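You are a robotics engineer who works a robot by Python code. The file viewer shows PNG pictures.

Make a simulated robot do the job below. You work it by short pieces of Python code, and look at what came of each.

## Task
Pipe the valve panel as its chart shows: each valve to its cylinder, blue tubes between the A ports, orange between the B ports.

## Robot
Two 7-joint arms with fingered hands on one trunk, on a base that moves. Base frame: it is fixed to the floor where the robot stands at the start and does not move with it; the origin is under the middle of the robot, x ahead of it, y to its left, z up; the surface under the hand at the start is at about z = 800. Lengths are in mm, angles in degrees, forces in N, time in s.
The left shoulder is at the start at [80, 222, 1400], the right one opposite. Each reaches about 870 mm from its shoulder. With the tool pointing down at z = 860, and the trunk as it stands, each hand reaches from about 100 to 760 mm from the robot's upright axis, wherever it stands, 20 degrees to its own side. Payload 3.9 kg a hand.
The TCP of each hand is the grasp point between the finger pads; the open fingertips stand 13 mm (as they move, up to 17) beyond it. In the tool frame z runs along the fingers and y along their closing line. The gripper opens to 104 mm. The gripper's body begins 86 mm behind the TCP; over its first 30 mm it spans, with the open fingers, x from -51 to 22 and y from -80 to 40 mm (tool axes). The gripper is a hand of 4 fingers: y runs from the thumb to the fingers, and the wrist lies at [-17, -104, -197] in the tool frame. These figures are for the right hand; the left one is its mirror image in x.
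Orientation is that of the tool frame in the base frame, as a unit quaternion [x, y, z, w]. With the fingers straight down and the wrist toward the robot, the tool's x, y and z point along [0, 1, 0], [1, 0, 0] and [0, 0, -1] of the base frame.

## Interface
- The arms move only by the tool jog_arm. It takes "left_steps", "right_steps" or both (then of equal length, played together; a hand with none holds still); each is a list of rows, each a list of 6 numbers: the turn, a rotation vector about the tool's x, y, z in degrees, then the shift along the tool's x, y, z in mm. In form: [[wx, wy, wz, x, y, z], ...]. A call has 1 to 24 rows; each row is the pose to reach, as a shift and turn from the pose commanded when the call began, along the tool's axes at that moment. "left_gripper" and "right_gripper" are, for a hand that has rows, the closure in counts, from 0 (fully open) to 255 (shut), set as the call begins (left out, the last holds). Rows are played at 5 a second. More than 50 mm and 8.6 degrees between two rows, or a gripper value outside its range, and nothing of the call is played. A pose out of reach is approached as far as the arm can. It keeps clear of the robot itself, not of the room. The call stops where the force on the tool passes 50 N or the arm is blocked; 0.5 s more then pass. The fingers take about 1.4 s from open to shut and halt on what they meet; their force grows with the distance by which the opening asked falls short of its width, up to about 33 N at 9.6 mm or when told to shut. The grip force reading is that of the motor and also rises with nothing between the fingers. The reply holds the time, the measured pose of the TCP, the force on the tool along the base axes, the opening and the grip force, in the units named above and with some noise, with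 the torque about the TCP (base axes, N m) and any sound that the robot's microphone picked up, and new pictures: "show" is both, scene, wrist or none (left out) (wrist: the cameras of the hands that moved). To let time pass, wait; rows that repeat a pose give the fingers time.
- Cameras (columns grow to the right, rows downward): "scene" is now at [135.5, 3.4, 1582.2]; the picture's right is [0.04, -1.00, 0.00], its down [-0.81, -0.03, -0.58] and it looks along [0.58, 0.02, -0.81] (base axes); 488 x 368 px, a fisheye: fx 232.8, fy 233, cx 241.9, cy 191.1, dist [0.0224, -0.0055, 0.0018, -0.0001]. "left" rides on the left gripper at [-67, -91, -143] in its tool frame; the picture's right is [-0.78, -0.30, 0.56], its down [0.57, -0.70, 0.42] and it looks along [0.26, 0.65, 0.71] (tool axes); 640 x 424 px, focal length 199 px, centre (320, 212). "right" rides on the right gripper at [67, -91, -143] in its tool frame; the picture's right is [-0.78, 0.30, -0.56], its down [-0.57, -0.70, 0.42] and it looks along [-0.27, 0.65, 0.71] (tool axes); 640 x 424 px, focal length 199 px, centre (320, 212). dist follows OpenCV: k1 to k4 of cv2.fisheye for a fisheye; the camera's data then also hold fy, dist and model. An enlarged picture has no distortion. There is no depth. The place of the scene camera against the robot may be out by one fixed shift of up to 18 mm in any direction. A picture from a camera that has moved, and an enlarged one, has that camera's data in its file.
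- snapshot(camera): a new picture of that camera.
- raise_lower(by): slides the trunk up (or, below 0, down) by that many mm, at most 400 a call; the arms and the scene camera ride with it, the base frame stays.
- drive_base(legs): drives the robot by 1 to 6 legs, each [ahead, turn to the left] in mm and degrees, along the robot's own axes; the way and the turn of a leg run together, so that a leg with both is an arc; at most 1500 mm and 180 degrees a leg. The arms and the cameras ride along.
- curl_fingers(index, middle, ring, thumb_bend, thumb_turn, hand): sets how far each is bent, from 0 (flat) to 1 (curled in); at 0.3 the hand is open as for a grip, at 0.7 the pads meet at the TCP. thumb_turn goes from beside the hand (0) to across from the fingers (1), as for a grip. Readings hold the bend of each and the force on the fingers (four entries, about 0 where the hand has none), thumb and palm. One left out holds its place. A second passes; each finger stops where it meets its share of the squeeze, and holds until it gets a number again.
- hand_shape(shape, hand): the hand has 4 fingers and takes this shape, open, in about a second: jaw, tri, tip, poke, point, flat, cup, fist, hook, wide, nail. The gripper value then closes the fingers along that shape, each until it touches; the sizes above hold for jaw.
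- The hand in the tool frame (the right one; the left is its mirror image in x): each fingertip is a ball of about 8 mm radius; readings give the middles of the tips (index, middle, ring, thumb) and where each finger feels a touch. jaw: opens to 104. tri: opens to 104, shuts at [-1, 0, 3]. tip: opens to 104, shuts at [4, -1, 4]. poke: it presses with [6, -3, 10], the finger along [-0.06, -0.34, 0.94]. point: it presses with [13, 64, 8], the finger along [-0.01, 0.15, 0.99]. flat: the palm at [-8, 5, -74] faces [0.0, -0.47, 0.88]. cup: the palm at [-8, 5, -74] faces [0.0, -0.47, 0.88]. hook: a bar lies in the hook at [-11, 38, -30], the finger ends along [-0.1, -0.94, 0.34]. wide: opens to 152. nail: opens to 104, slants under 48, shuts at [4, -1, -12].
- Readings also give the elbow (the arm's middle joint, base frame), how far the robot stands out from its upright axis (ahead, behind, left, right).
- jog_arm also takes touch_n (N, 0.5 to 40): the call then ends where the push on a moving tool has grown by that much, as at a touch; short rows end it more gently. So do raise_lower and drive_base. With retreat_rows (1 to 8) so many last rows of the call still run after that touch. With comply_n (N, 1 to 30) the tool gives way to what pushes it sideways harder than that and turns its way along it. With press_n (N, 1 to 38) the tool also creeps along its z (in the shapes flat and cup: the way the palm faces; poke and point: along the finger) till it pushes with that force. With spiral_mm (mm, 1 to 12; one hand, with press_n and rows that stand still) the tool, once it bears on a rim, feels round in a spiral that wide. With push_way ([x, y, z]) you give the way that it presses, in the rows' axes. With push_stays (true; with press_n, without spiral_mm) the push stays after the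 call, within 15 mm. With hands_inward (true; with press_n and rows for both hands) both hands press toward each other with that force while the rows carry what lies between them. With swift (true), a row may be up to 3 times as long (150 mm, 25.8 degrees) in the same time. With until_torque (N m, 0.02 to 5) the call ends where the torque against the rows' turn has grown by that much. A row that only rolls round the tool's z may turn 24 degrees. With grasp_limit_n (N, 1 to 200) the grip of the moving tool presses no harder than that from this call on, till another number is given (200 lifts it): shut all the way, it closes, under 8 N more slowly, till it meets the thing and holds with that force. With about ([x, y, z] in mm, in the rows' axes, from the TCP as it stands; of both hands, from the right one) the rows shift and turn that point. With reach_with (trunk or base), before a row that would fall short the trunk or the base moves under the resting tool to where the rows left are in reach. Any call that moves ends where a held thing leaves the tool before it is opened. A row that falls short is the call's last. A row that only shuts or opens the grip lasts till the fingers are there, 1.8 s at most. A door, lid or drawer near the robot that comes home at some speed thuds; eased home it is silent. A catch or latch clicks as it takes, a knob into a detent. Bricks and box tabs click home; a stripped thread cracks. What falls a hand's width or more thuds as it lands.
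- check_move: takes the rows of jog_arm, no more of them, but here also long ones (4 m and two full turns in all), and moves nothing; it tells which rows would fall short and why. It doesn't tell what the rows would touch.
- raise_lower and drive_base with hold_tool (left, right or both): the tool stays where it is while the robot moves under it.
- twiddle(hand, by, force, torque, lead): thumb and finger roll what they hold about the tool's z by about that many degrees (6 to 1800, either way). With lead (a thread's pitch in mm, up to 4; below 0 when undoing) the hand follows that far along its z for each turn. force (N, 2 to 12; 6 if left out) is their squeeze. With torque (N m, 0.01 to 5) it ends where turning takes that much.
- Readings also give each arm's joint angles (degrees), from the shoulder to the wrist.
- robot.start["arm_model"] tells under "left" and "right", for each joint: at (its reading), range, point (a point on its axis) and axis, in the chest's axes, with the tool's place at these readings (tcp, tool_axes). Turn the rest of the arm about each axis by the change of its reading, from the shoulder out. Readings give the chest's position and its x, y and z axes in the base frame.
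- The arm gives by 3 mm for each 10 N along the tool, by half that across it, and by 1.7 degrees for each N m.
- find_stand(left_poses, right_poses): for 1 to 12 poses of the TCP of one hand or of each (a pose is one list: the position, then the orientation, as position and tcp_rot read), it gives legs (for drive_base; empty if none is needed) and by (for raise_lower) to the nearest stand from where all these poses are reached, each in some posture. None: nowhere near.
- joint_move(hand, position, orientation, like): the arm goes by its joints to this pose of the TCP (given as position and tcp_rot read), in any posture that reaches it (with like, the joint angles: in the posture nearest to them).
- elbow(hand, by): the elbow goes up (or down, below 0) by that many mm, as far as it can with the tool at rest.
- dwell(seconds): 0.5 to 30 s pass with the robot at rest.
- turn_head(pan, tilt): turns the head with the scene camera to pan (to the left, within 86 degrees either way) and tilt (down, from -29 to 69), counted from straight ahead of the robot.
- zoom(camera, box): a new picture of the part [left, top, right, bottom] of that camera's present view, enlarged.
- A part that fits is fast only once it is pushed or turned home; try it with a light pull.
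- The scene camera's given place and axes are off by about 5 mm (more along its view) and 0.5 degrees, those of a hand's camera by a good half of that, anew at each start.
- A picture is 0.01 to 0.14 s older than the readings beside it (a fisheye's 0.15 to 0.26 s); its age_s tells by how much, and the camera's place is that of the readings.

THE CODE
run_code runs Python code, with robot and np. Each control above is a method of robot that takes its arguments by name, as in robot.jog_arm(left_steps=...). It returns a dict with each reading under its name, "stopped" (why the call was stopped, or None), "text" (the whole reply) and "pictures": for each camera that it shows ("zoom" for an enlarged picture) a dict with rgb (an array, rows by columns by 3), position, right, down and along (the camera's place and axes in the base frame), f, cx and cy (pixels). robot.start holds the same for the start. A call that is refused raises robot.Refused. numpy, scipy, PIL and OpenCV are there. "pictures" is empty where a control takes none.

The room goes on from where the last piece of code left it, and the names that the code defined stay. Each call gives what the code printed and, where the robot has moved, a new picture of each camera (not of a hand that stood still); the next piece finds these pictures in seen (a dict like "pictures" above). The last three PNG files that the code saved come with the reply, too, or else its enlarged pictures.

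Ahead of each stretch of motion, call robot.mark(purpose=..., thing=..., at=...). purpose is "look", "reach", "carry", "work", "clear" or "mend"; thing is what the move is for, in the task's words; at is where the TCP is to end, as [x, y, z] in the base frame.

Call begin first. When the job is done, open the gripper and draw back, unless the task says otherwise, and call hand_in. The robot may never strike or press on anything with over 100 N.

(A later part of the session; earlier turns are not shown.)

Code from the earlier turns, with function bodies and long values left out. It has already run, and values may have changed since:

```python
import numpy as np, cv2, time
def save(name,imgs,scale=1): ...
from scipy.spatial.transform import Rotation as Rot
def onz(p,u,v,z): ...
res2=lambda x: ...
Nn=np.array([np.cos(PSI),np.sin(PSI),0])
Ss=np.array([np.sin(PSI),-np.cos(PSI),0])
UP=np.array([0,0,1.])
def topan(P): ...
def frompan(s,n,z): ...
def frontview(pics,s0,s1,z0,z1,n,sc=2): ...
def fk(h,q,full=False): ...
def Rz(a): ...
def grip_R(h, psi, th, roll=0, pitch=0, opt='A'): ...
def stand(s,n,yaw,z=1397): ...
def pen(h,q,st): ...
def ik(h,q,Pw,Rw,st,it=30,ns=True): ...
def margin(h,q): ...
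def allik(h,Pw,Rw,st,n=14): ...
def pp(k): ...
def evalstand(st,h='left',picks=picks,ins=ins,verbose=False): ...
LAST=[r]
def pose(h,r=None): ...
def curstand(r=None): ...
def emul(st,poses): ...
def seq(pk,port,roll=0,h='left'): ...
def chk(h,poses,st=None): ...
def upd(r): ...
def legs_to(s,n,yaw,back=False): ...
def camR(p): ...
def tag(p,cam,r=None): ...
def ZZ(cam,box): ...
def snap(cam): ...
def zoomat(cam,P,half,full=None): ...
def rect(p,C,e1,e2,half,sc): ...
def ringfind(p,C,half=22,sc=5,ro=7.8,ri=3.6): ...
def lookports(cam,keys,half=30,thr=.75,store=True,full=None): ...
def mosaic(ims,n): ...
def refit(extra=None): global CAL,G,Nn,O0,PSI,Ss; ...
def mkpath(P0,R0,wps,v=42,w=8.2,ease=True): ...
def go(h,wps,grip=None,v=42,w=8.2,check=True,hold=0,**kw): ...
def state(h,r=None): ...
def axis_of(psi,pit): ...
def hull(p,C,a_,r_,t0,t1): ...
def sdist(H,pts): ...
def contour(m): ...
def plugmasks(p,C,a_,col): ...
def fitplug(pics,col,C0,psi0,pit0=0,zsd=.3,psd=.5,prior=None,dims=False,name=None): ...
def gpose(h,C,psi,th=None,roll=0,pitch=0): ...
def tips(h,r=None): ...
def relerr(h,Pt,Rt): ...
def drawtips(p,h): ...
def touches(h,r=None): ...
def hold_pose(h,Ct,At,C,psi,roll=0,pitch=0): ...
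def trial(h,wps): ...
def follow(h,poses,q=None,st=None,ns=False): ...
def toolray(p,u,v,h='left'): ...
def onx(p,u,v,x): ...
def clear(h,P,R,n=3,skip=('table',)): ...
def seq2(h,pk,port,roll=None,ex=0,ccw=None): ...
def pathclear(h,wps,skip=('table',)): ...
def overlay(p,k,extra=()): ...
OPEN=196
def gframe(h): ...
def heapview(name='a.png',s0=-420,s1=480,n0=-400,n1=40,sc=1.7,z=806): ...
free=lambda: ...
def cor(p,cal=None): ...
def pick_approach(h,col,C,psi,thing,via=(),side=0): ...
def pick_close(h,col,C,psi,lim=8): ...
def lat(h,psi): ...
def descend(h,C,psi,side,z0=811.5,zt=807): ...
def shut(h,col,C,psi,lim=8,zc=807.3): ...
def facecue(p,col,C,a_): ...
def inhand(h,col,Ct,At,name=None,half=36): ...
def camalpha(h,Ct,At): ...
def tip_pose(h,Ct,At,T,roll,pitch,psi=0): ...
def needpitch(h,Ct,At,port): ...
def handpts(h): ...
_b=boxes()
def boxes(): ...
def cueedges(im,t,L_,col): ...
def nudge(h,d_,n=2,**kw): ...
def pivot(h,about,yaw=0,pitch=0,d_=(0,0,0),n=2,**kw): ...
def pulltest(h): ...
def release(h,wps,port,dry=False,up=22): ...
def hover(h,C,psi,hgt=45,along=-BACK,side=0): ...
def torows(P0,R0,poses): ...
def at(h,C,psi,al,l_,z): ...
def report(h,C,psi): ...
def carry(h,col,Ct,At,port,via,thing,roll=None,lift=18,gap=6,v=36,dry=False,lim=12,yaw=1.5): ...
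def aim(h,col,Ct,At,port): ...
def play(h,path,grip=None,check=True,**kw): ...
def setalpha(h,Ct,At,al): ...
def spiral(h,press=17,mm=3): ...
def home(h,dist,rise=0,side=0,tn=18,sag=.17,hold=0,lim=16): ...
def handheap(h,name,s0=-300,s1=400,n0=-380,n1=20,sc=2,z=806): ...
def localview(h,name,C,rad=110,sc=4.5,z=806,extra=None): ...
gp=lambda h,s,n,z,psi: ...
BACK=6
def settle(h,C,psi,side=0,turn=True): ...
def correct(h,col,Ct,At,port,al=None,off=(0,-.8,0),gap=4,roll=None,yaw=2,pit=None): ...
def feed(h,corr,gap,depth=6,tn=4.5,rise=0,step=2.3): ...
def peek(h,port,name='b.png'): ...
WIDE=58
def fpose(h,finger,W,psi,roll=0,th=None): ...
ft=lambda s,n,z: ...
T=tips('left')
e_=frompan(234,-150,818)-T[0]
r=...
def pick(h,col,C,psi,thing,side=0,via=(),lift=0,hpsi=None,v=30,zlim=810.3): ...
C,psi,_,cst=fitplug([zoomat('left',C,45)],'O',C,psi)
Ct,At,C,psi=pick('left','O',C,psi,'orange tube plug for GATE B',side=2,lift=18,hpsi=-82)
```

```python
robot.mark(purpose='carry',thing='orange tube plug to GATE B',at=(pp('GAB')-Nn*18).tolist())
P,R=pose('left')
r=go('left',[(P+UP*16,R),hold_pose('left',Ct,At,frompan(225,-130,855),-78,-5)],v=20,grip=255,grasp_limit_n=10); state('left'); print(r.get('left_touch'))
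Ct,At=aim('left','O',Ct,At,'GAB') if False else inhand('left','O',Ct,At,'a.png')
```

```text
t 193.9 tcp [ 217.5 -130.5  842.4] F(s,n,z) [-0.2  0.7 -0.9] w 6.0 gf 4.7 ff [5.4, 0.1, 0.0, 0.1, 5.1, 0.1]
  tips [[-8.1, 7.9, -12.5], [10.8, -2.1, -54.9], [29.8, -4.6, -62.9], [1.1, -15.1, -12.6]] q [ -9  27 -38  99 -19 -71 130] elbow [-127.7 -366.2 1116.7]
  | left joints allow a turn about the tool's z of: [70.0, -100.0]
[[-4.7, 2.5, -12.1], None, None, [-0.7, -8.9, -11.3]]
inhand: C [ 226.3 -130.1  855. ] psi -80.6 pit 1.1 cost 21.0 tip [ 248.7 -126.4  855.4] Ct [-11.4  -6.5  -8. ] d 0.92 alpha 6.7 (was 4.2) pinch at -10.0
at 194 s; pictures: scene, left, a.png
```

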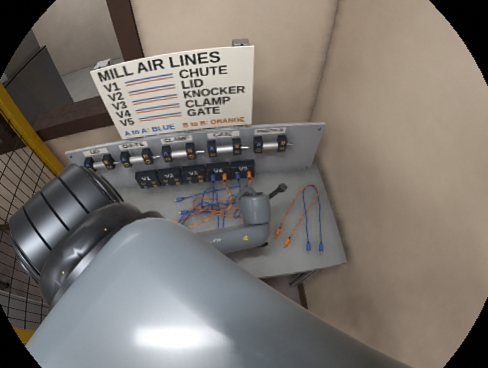

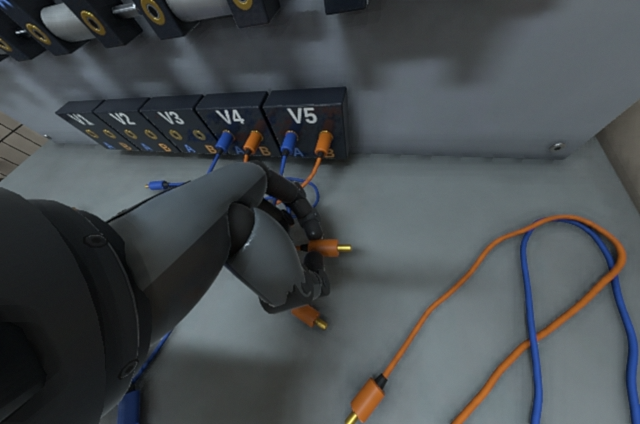

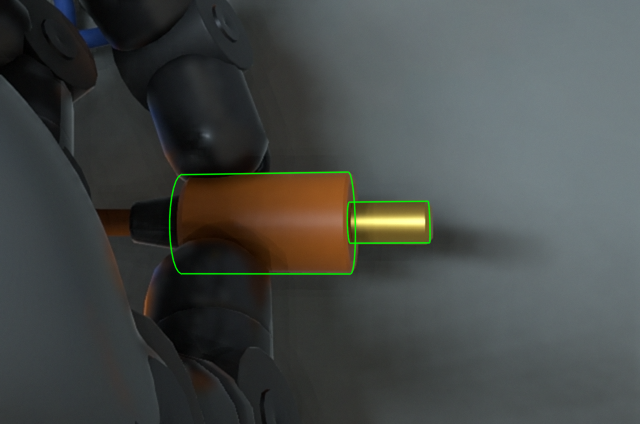

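```python
for k in('chart',): _b[k]=(-210,210,37,60,1050,1330)
r=carry('left','O',Ct,At,'GAB',[(200,-120,925,-45,.5),(168,-88,972,-12,.9)],'orange tube plug to GATE B',lim=10,lift=0,yaw=4)
if r and not r['stopped']: Ct,At=aim('left','O',Ct,At,'GAB')
```

```text
pitch 0 rows 13 clear (21.2, 'thip', 'GAB') seated [(4.3, 'cam', 'chart'), (6.2, 'thip', 'GAB'), (13.6, 'thip', 'GAArod')]
t 198.1 tcp [165.2 -40.5 965.4] F(s,n,z) [-0.5  0.3 -0.5] w 5.2 gf 4.4 ff [6.1, 0.0, 0.1, 0.0, 5.2, 0.1]
  tips [[-7.3, 7.9, -11.3], [11.4, -1.6, -57.3], [29.8, -4.6, -65.2], [-0.5, -15.0, -13.1]] q [   6    3    1  102   -8 -112  166] elbow [   6.3 -371.2 1095.6]
  | left joints allow a turn about the tool's z of: [200.0, -20.0]
inhand: C [162.4 -31.7 976.6] psi 6.4 pit 0.6 cost 24.5 tip [159.9  -9.2 976.8] Ct [-10.4  -7.3  -6.9] d 1.01 alpha 7.4 (was 6.7) pinch at -9.0
port [160.1  -0.2 975.5] touch [[155.6, -42.3, 973.7], None, None, [167.6, -39.4, 979.4]]
at 198 s; pictures: scene, left, a.png
```

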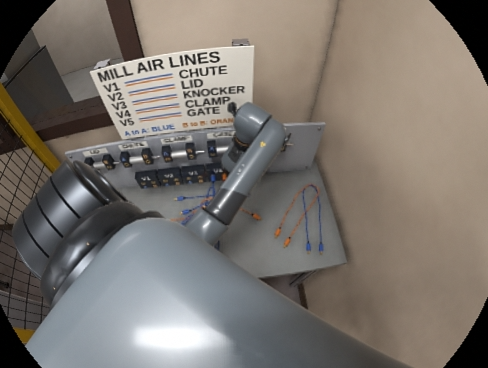

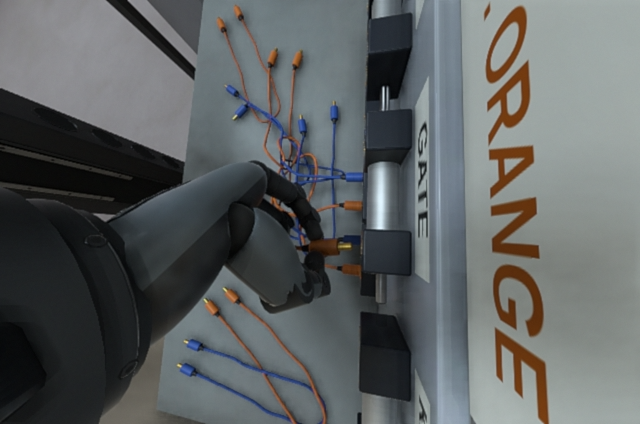

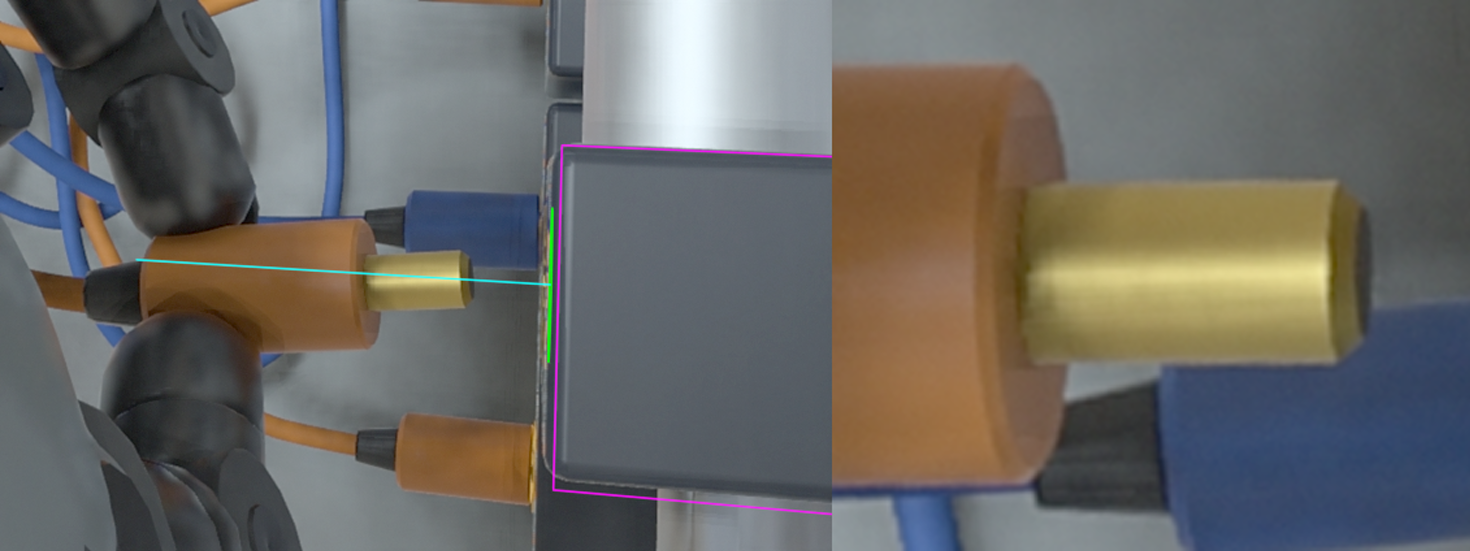

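```python
fl=cor(snap('left')); print(topan(onz(fl,466,212,1059)),topan(onz(fl,440,212,1050)),topan(fl['position']))
Ct,At=correct('left','O',Ct,At,'GAB',11.3,(-.35,-1.1,.3),yaw=3,pit=4)
```

```text
[ 139.2   35.8 1059. ] [ 138.5   30.3 1050. ] [ 148.5   -2.1 1141. ]
t 199.0 tcp [163.6 -37.5 962.5] F(s,n,z) [ 0.3 -0.3 -1. ] w 4.8 gf 5.0 ff [5.7, 0.0, 0.0, 0.0, 4.8, 0.0]
  tips [[-7.3, 7.9, -11.3], [10.1, -2.6, -55.6], [29.4, -5.1, -63.7], [0.4, -15.5, -12.2]] q [   6    4    2  102   -6 -112  162] elbow [   0.4 -365.5 1093.7]
  | left joints allow a turn about the tool's z of: [190.0, -20.0]
pitch 4
inhand: C [160.8 -27.4 973.1] psi 3.8 pit 1.1 cost 30.2 tip [159.3  -4.7 973.5] Ct [-11.3  -7.3  -6.4] d 1.32 alpha 9.6 (was 12.9) pinch at -9.5
port [160.1  -0.2 975.5] touch [[155.3, -37.9, 970.0], None, None, [165.9, -36.0, 975.9]]
at 199 s; pictures: scene, left, a.png
```

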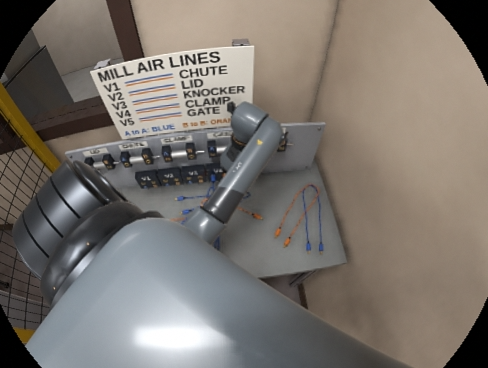

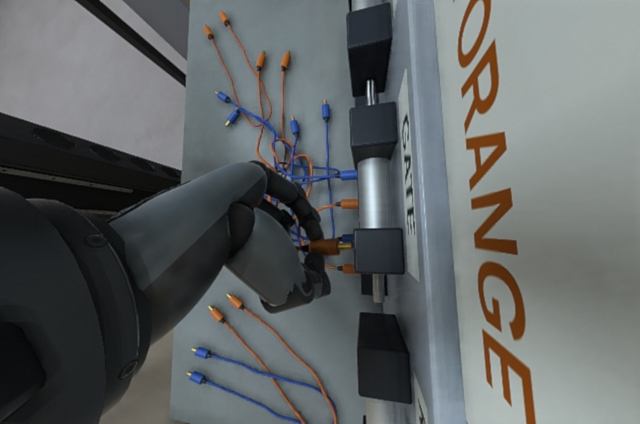

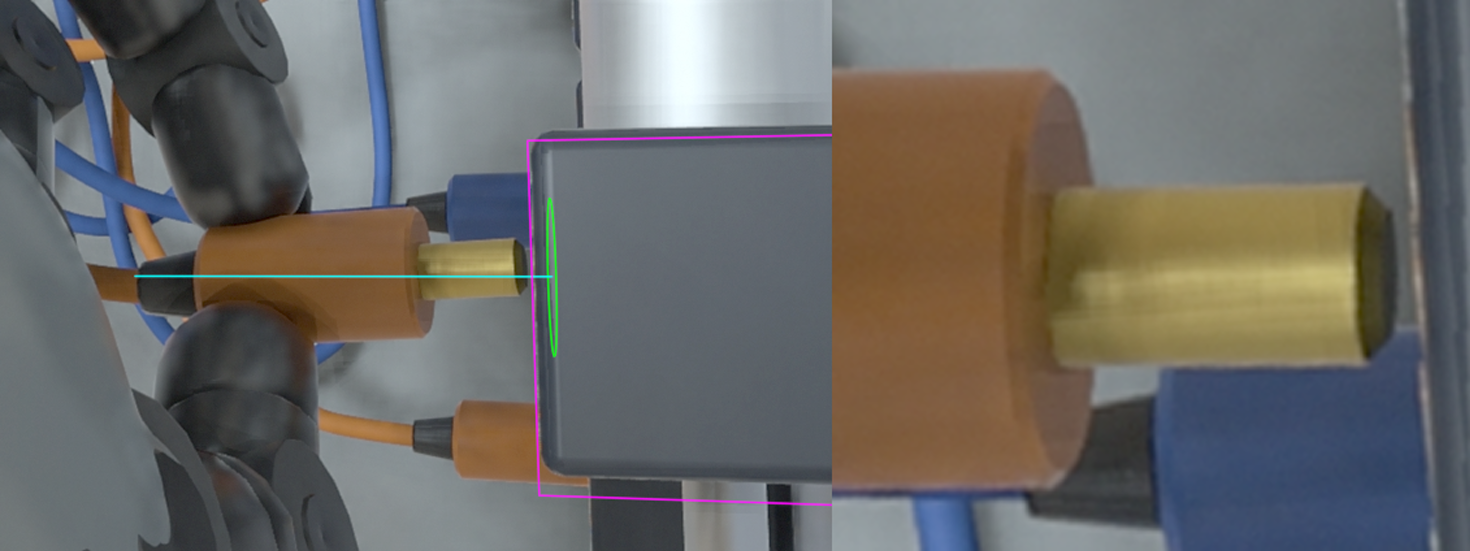

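```python
robot.mark(purpose='work',thing='orange tube plug into GATE B',at=(pp('GAB')-Nn*18).tolist())
dep=feed('left',(0,.3),4.3,rise=2.4); peek('left','GAB')
```

```text
STOPPED: stopped in row 4 (left hand): the force on the tool changed by as much as was asked; the commanded pose now lies on the row's line, as far along as the tool got
t 200.4 tcp [163.6 -32.4 963.2] F(s,n,z) [ 0.8 -3.3 -0.4] w 5.8 gf 8.2 ff [8.6, 0.0, 0.0, 0.0, 7.8, 0.0]
  tips [[-7.6, 8.2, -11.8], [11.5, -1.1, -57.6], [29.8, -4.7, -63.8], [0.1, -15.8, -13.8]] q [   7    4    3  101   -6 -112  162] elbow [   2.8 -362.2 1098. ]
  | left joints allow a turn about the tool's z of: [190.0, -20.0]
  | stopped in row 4 (left hand): the force on the tool changed by as much as was asked; the commanded pose now lies on the row's line, as far along as the tool got
moved [-0.   5.1  0.7] [[155.1, -32.9, 970.6], None, None, [165.8, -29.9, 976.3]]
cam [ 144.9    8.7 1138.6]
at 201 s; pictures: scene, left, b.png
```

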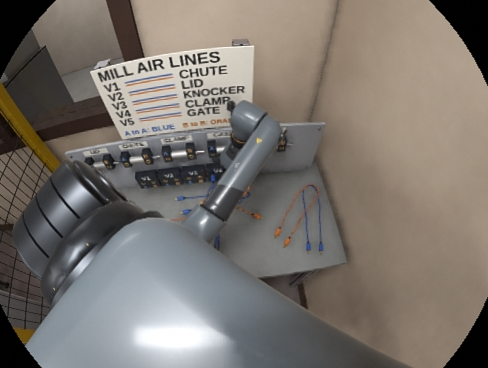

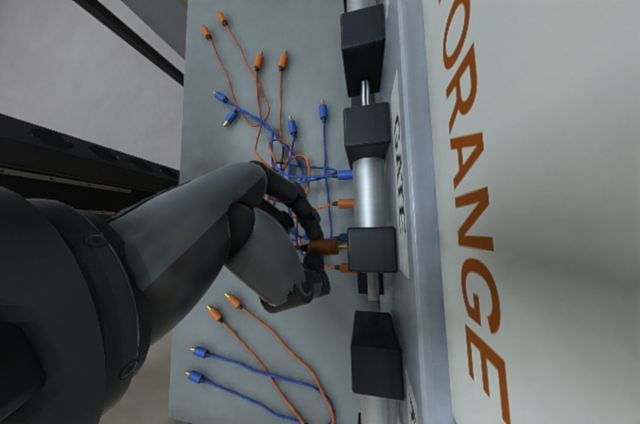

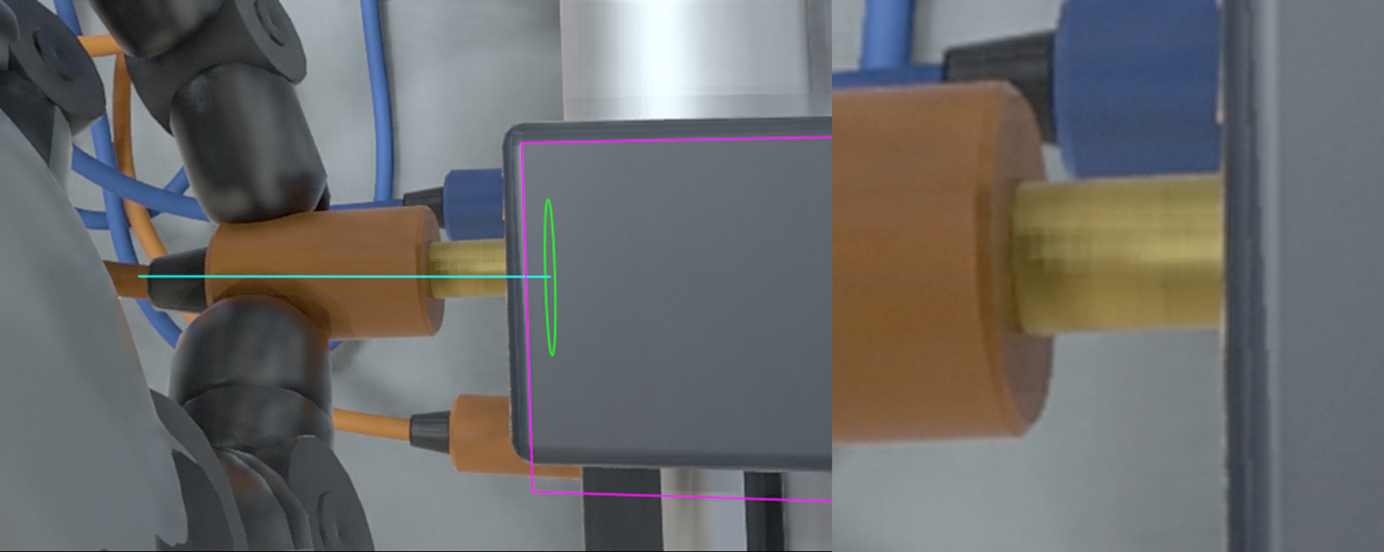

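```python
def spiral(h,press=6,mm=3.5):
    P,R=pose(h); t0=LAST[0]['t']
    r=upd(robot.jog_arm(**{h+'_steps':[[0]*6]*2},press_n=press,spiral_mm=mm,push_way=(R.T@Nn).tolist())); state(h)
    print('moved',topan(pose(h)[0])-topan(P),'turn',(np.degrees(Rot.from_matrix(pose(h)[1]@R.T).as_rotvec())@np.c_[Ss,Nn,UP]).round(1),touches(h),'took',round(r['t']-t0,1)); return 'snap' in r['text']
ok=spiral('left'); peek('left','GAB')
```

```text
STOPPED: stopped in row 2 (left hand): it sank and bears again, or is held from two sides; the commanded pose is now the measured one
t 208.4 tcp [162.4 -25.8 963.4] F(s,n,z) [ 0.6 -2.9 -0.5] w 4.8 gf 9.9 ff [9.6, 0.0, 0.0, 0.0, 10.0, 0.0]
  tips [[-8.4, 6.9, -12.3], [11.5, -1.1, -57.6], [29.8, -4.7, -63.8], [0.9, -15.1, -13.5]] q [   8    4    4  100   -6 -111  161] elbow [   5.  -361.6 1099.6]
  | left joints allow a turn about the tool's z of: [180.0, -20.0]
  | the left tool went since the first touch: [5.6, 3.5, 1.1]
  | stopped in row 2 (left hand): it sank and bears again, or is held from two sides; the commanded pose is now the measured one
moved [-1.2  6.6  0.2] turn [-0.1  0.1  0.2] [[154.9, -26.5, 969.2], None, None, [166.8, -23.5, 974.8]] took 8.0
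cam [ 143.8   15.4 1138.8]
at 208 s; pictures: scene, left, b.png
```

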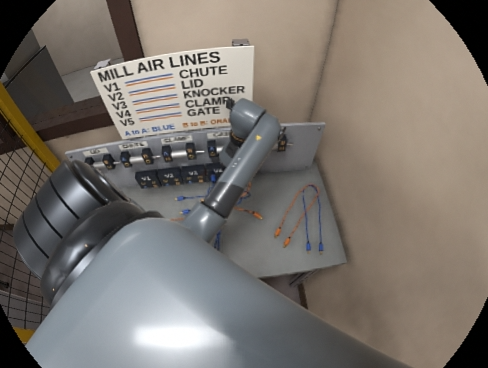

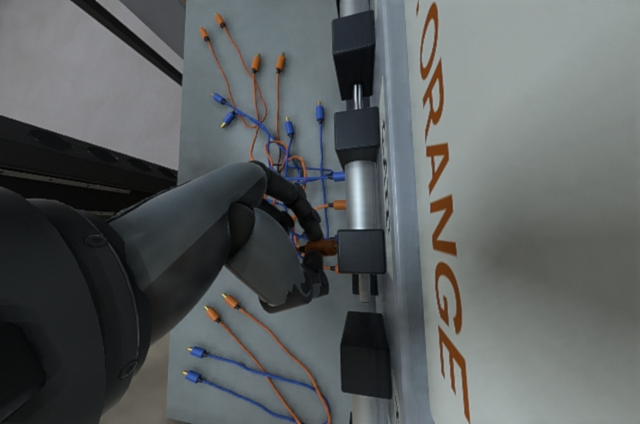

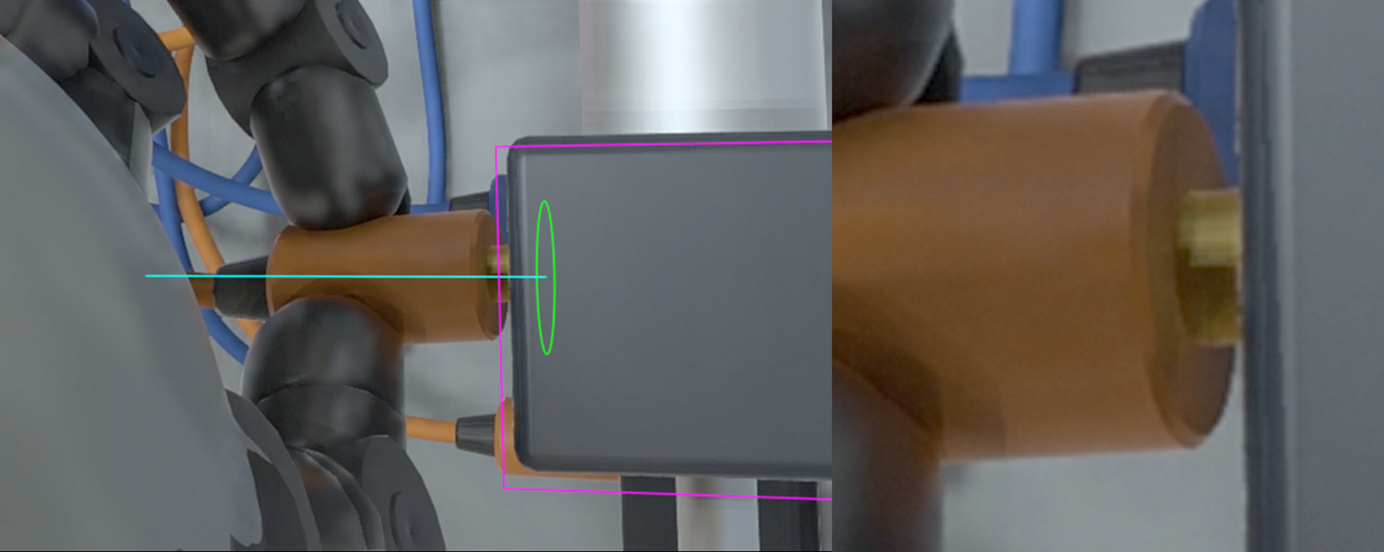

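```python
def midtouch(h):
    T=touches(h); return frompan(*(np.array(T[0])+np.array(T[3]))/2)
r=pivot('left',midtouch('left'),0,2.2,(-.7,0,3.8),n=3,left_gripper=255,grasp_limit_n=4); peek('left','GAB')
```

```text
t 209.5 tcp [161.5 -25.9 965.5] F(s,n,z) [ 1.2 -3.6 -1.3] w 5.6 gf 4.4 ff [5.4, 0.0, 0.0, 0.1, 5.4, 0.0]
  tips [[-7.7, 8.5, -11.2], [12.1, -1.7, -55.7], [29.7, -5.4, -63.1], [0.3, -15.2, -13.8]] q [   7    4    3  101   -7 -110  161] elbow [  -0.4 -360.1 1095.9]
  | left joints allow a turn about the tool's z of: [190.0, -30.0]
moved [-0.9 -0.1  2.1] [[154.4, -26.8, 970.9], None, None, [166.3, -21.7, 976.1]]
cam [ 142.8   10.2 1142.1]
at 209 s; pictures: scene, left, b.png
```

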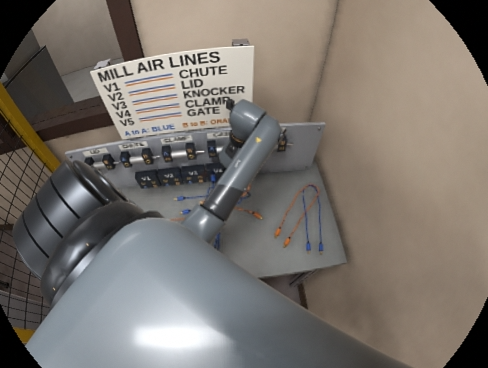

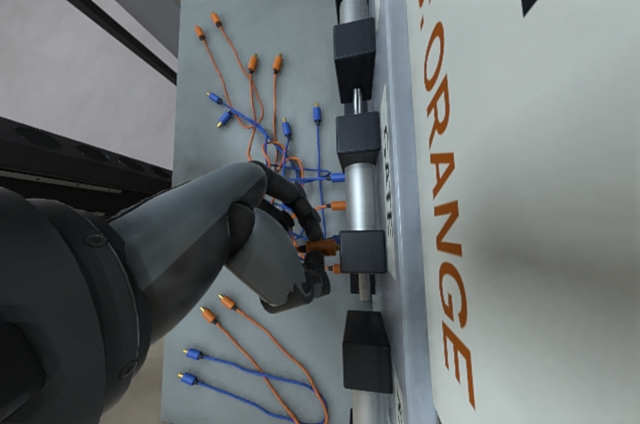

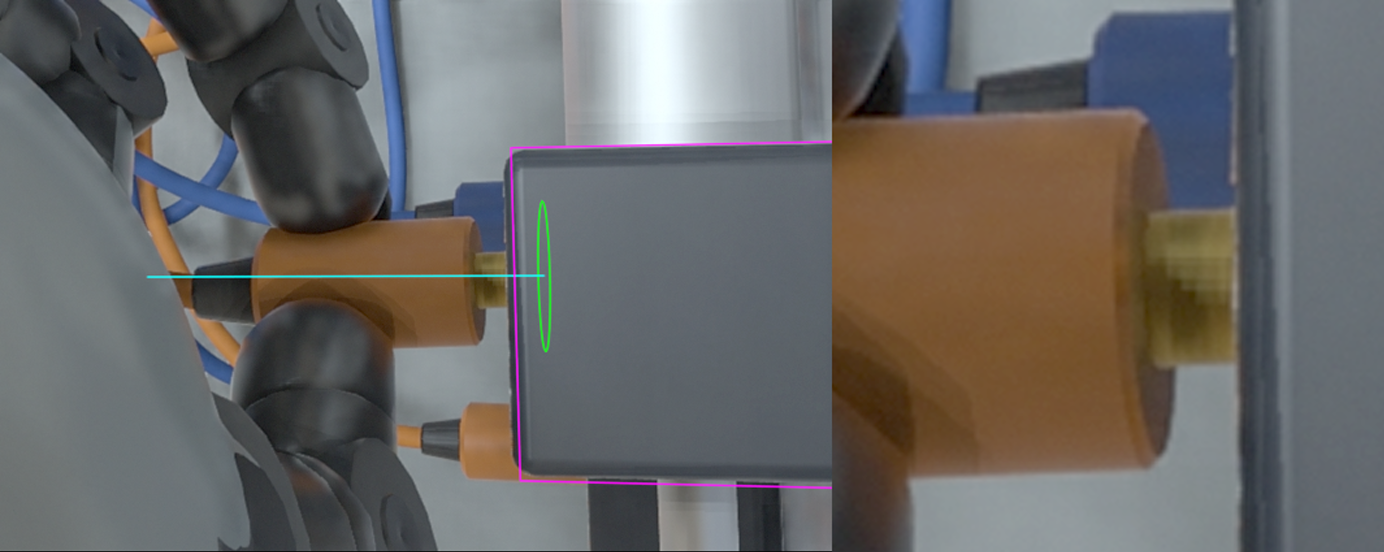

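```python
ok=home('left',14,1.3,0,tn=15,sag=.12); peek('left','GAB')
```

```text
t 211.2 tcp [161.7 -18.4 967.5] F(s,n,z) [  0.2 -12.8  -1.7] w 3.5 gf 16.5 ff [16.8, 0.0, 0.0, 0.0, 15.0, 0.0]
  tips [[-7.0, 7.3, -11.6], [10.8, -1.9, -56.3], [30.3, -4.4, -64.2], [3.1, -12.4, -13.1]] q [   8    5    4   99   -6 -110  161] elbow [   9.  -356.6 1097.8]
  | left joints allow a turn about the tool's z of: [180.0, -40.0]
moved [0.2 7.5 2. ] turn [-0.1 -0.1 -0.1] [[154.5, -19.2, 972.6], None, None, [164.8, -17.5, 977.9]]
cam [ 142.7   17.9 1144. ]
at 211 s; pictures: scene, left, b.png
```

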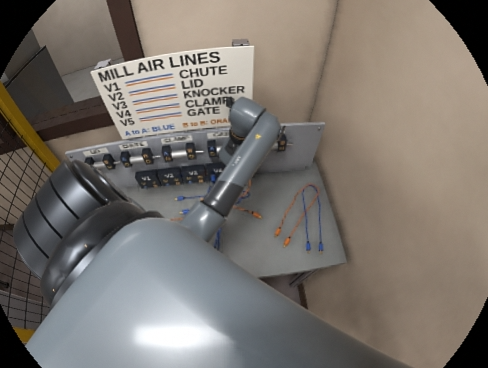

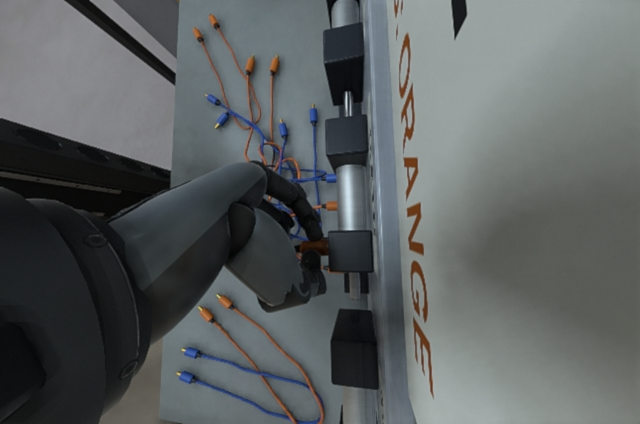

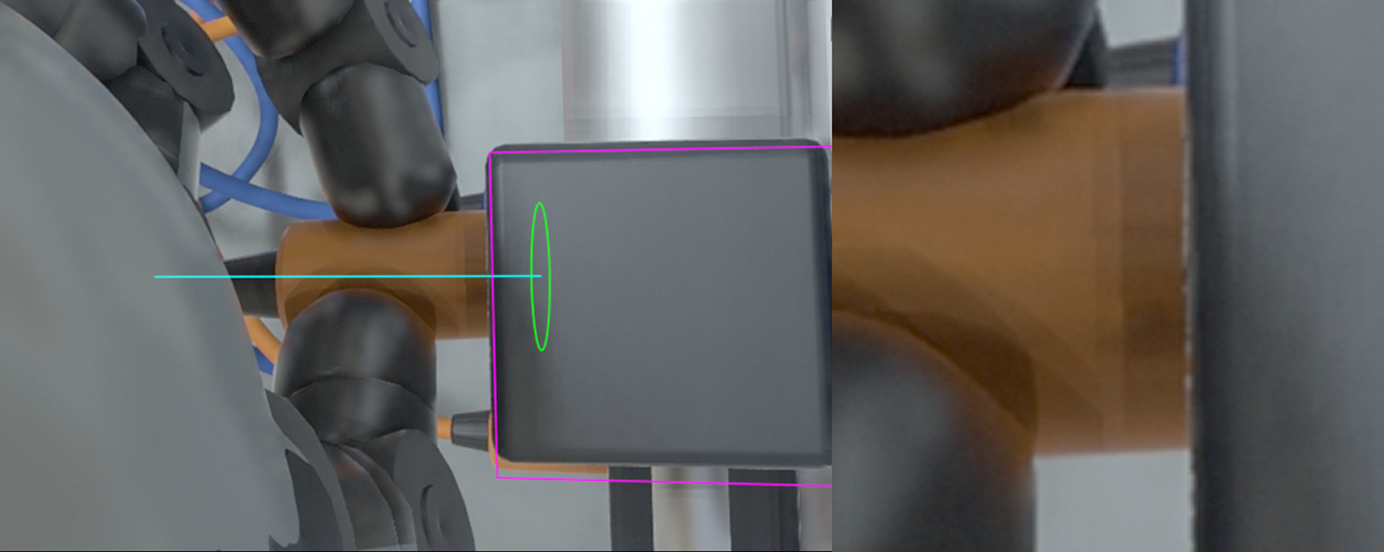

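```python
ok=home('left',5.5,0,0,tn=9,sag=.05,lim=20); peek('left','GAB')
```

```text
t 212.2 tcp [163.  -13.4 968.5] F(s,n,z) [ -0.7 -17.   -3.3] w 2.5 gf 20.1 ff [22.5, 0.0, 0.1, 0.1, 19.2, 0.1]
  tips [[-7.8, 8.2, -11.2], [10.8, -1.9, -56.3], [30.3, -4.4, -64.2], [3.1, -12.4, -13.1]] q [   9    5    4   98   -6 -110  160] elbow [  10.  -350.  1098.4]
  | left joints allow a turn about the tool's z of: [180.0, -50.0]
  | heard: snap
moved [1.3 5.  1. ] turn [-0.2  0.2  0.1] [[155.7, -14.3, 973.1], None, None, [166.3, -11.7, 978.2]]
cam [ 144.6   23.3 1144.9]
at 212 s; pictures: scene, left, b.png
```

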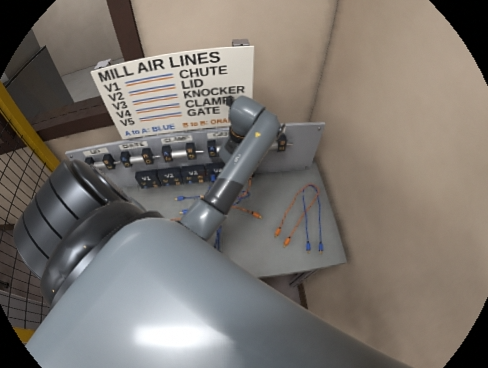

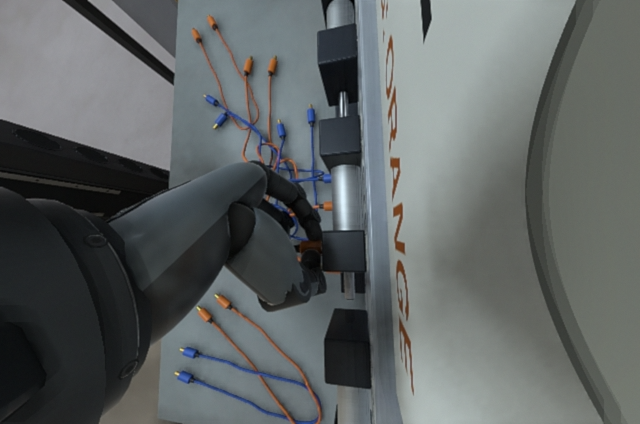

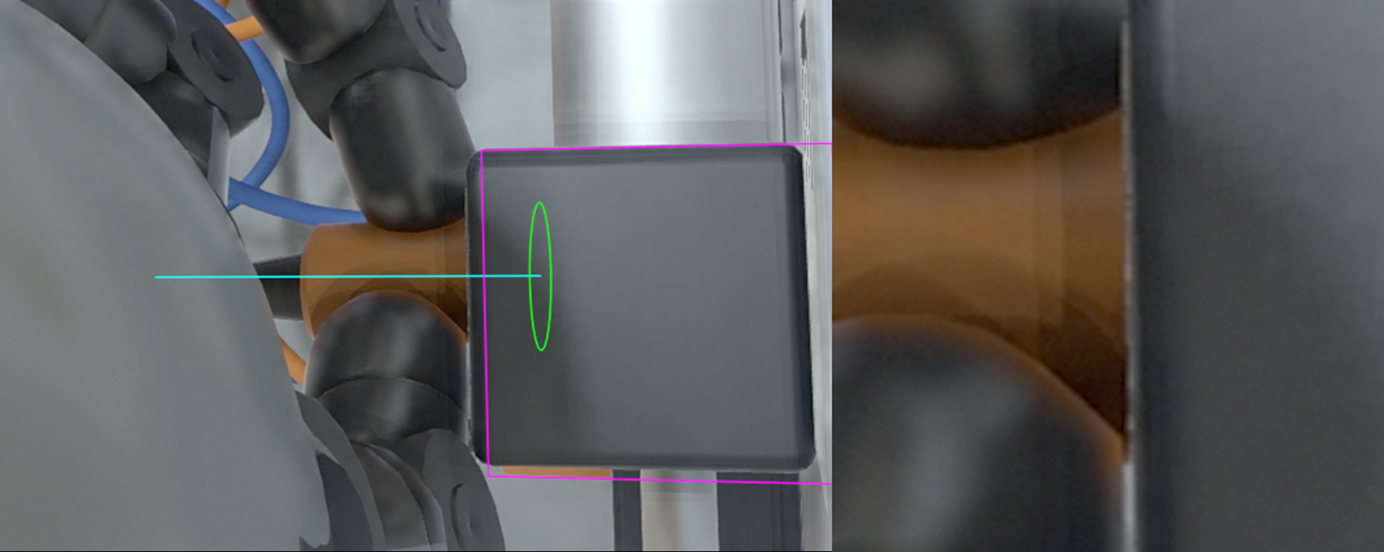

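```python
import inspect
G=globals()
heapview('a.png',-100,500,-400,40,2.4)
s_=snap('scene'); l_=snap('left'); save('b.png',[s_['rgb']],2); save('c.png',[l_['rgb']],1.6)
state('left')
```

```text
t 212.2 tcp [163.  -13.4 968.5] F(s,n,z) [ -0.7 -17.   -3.3] w 2.5 gf 20.1 ff [22.5, 0.0, 0.1, 0.1, 19.2, 0.1]
  tips [[-7.8, 8.2, -11.2], [10.8, -1.9, -56.3], [30.3, -4.4, -64.2], [3.1, -12.4, -13.1]] q [   9    5    4   98   -6 -110  160] elbow [  10.  -350.  1098.4]
  | left joints allow a turn about the tool's z of: [180.0, -50.0]
  | heard: snap
at 212 s; pictures: a.png, b.png, c.png
```

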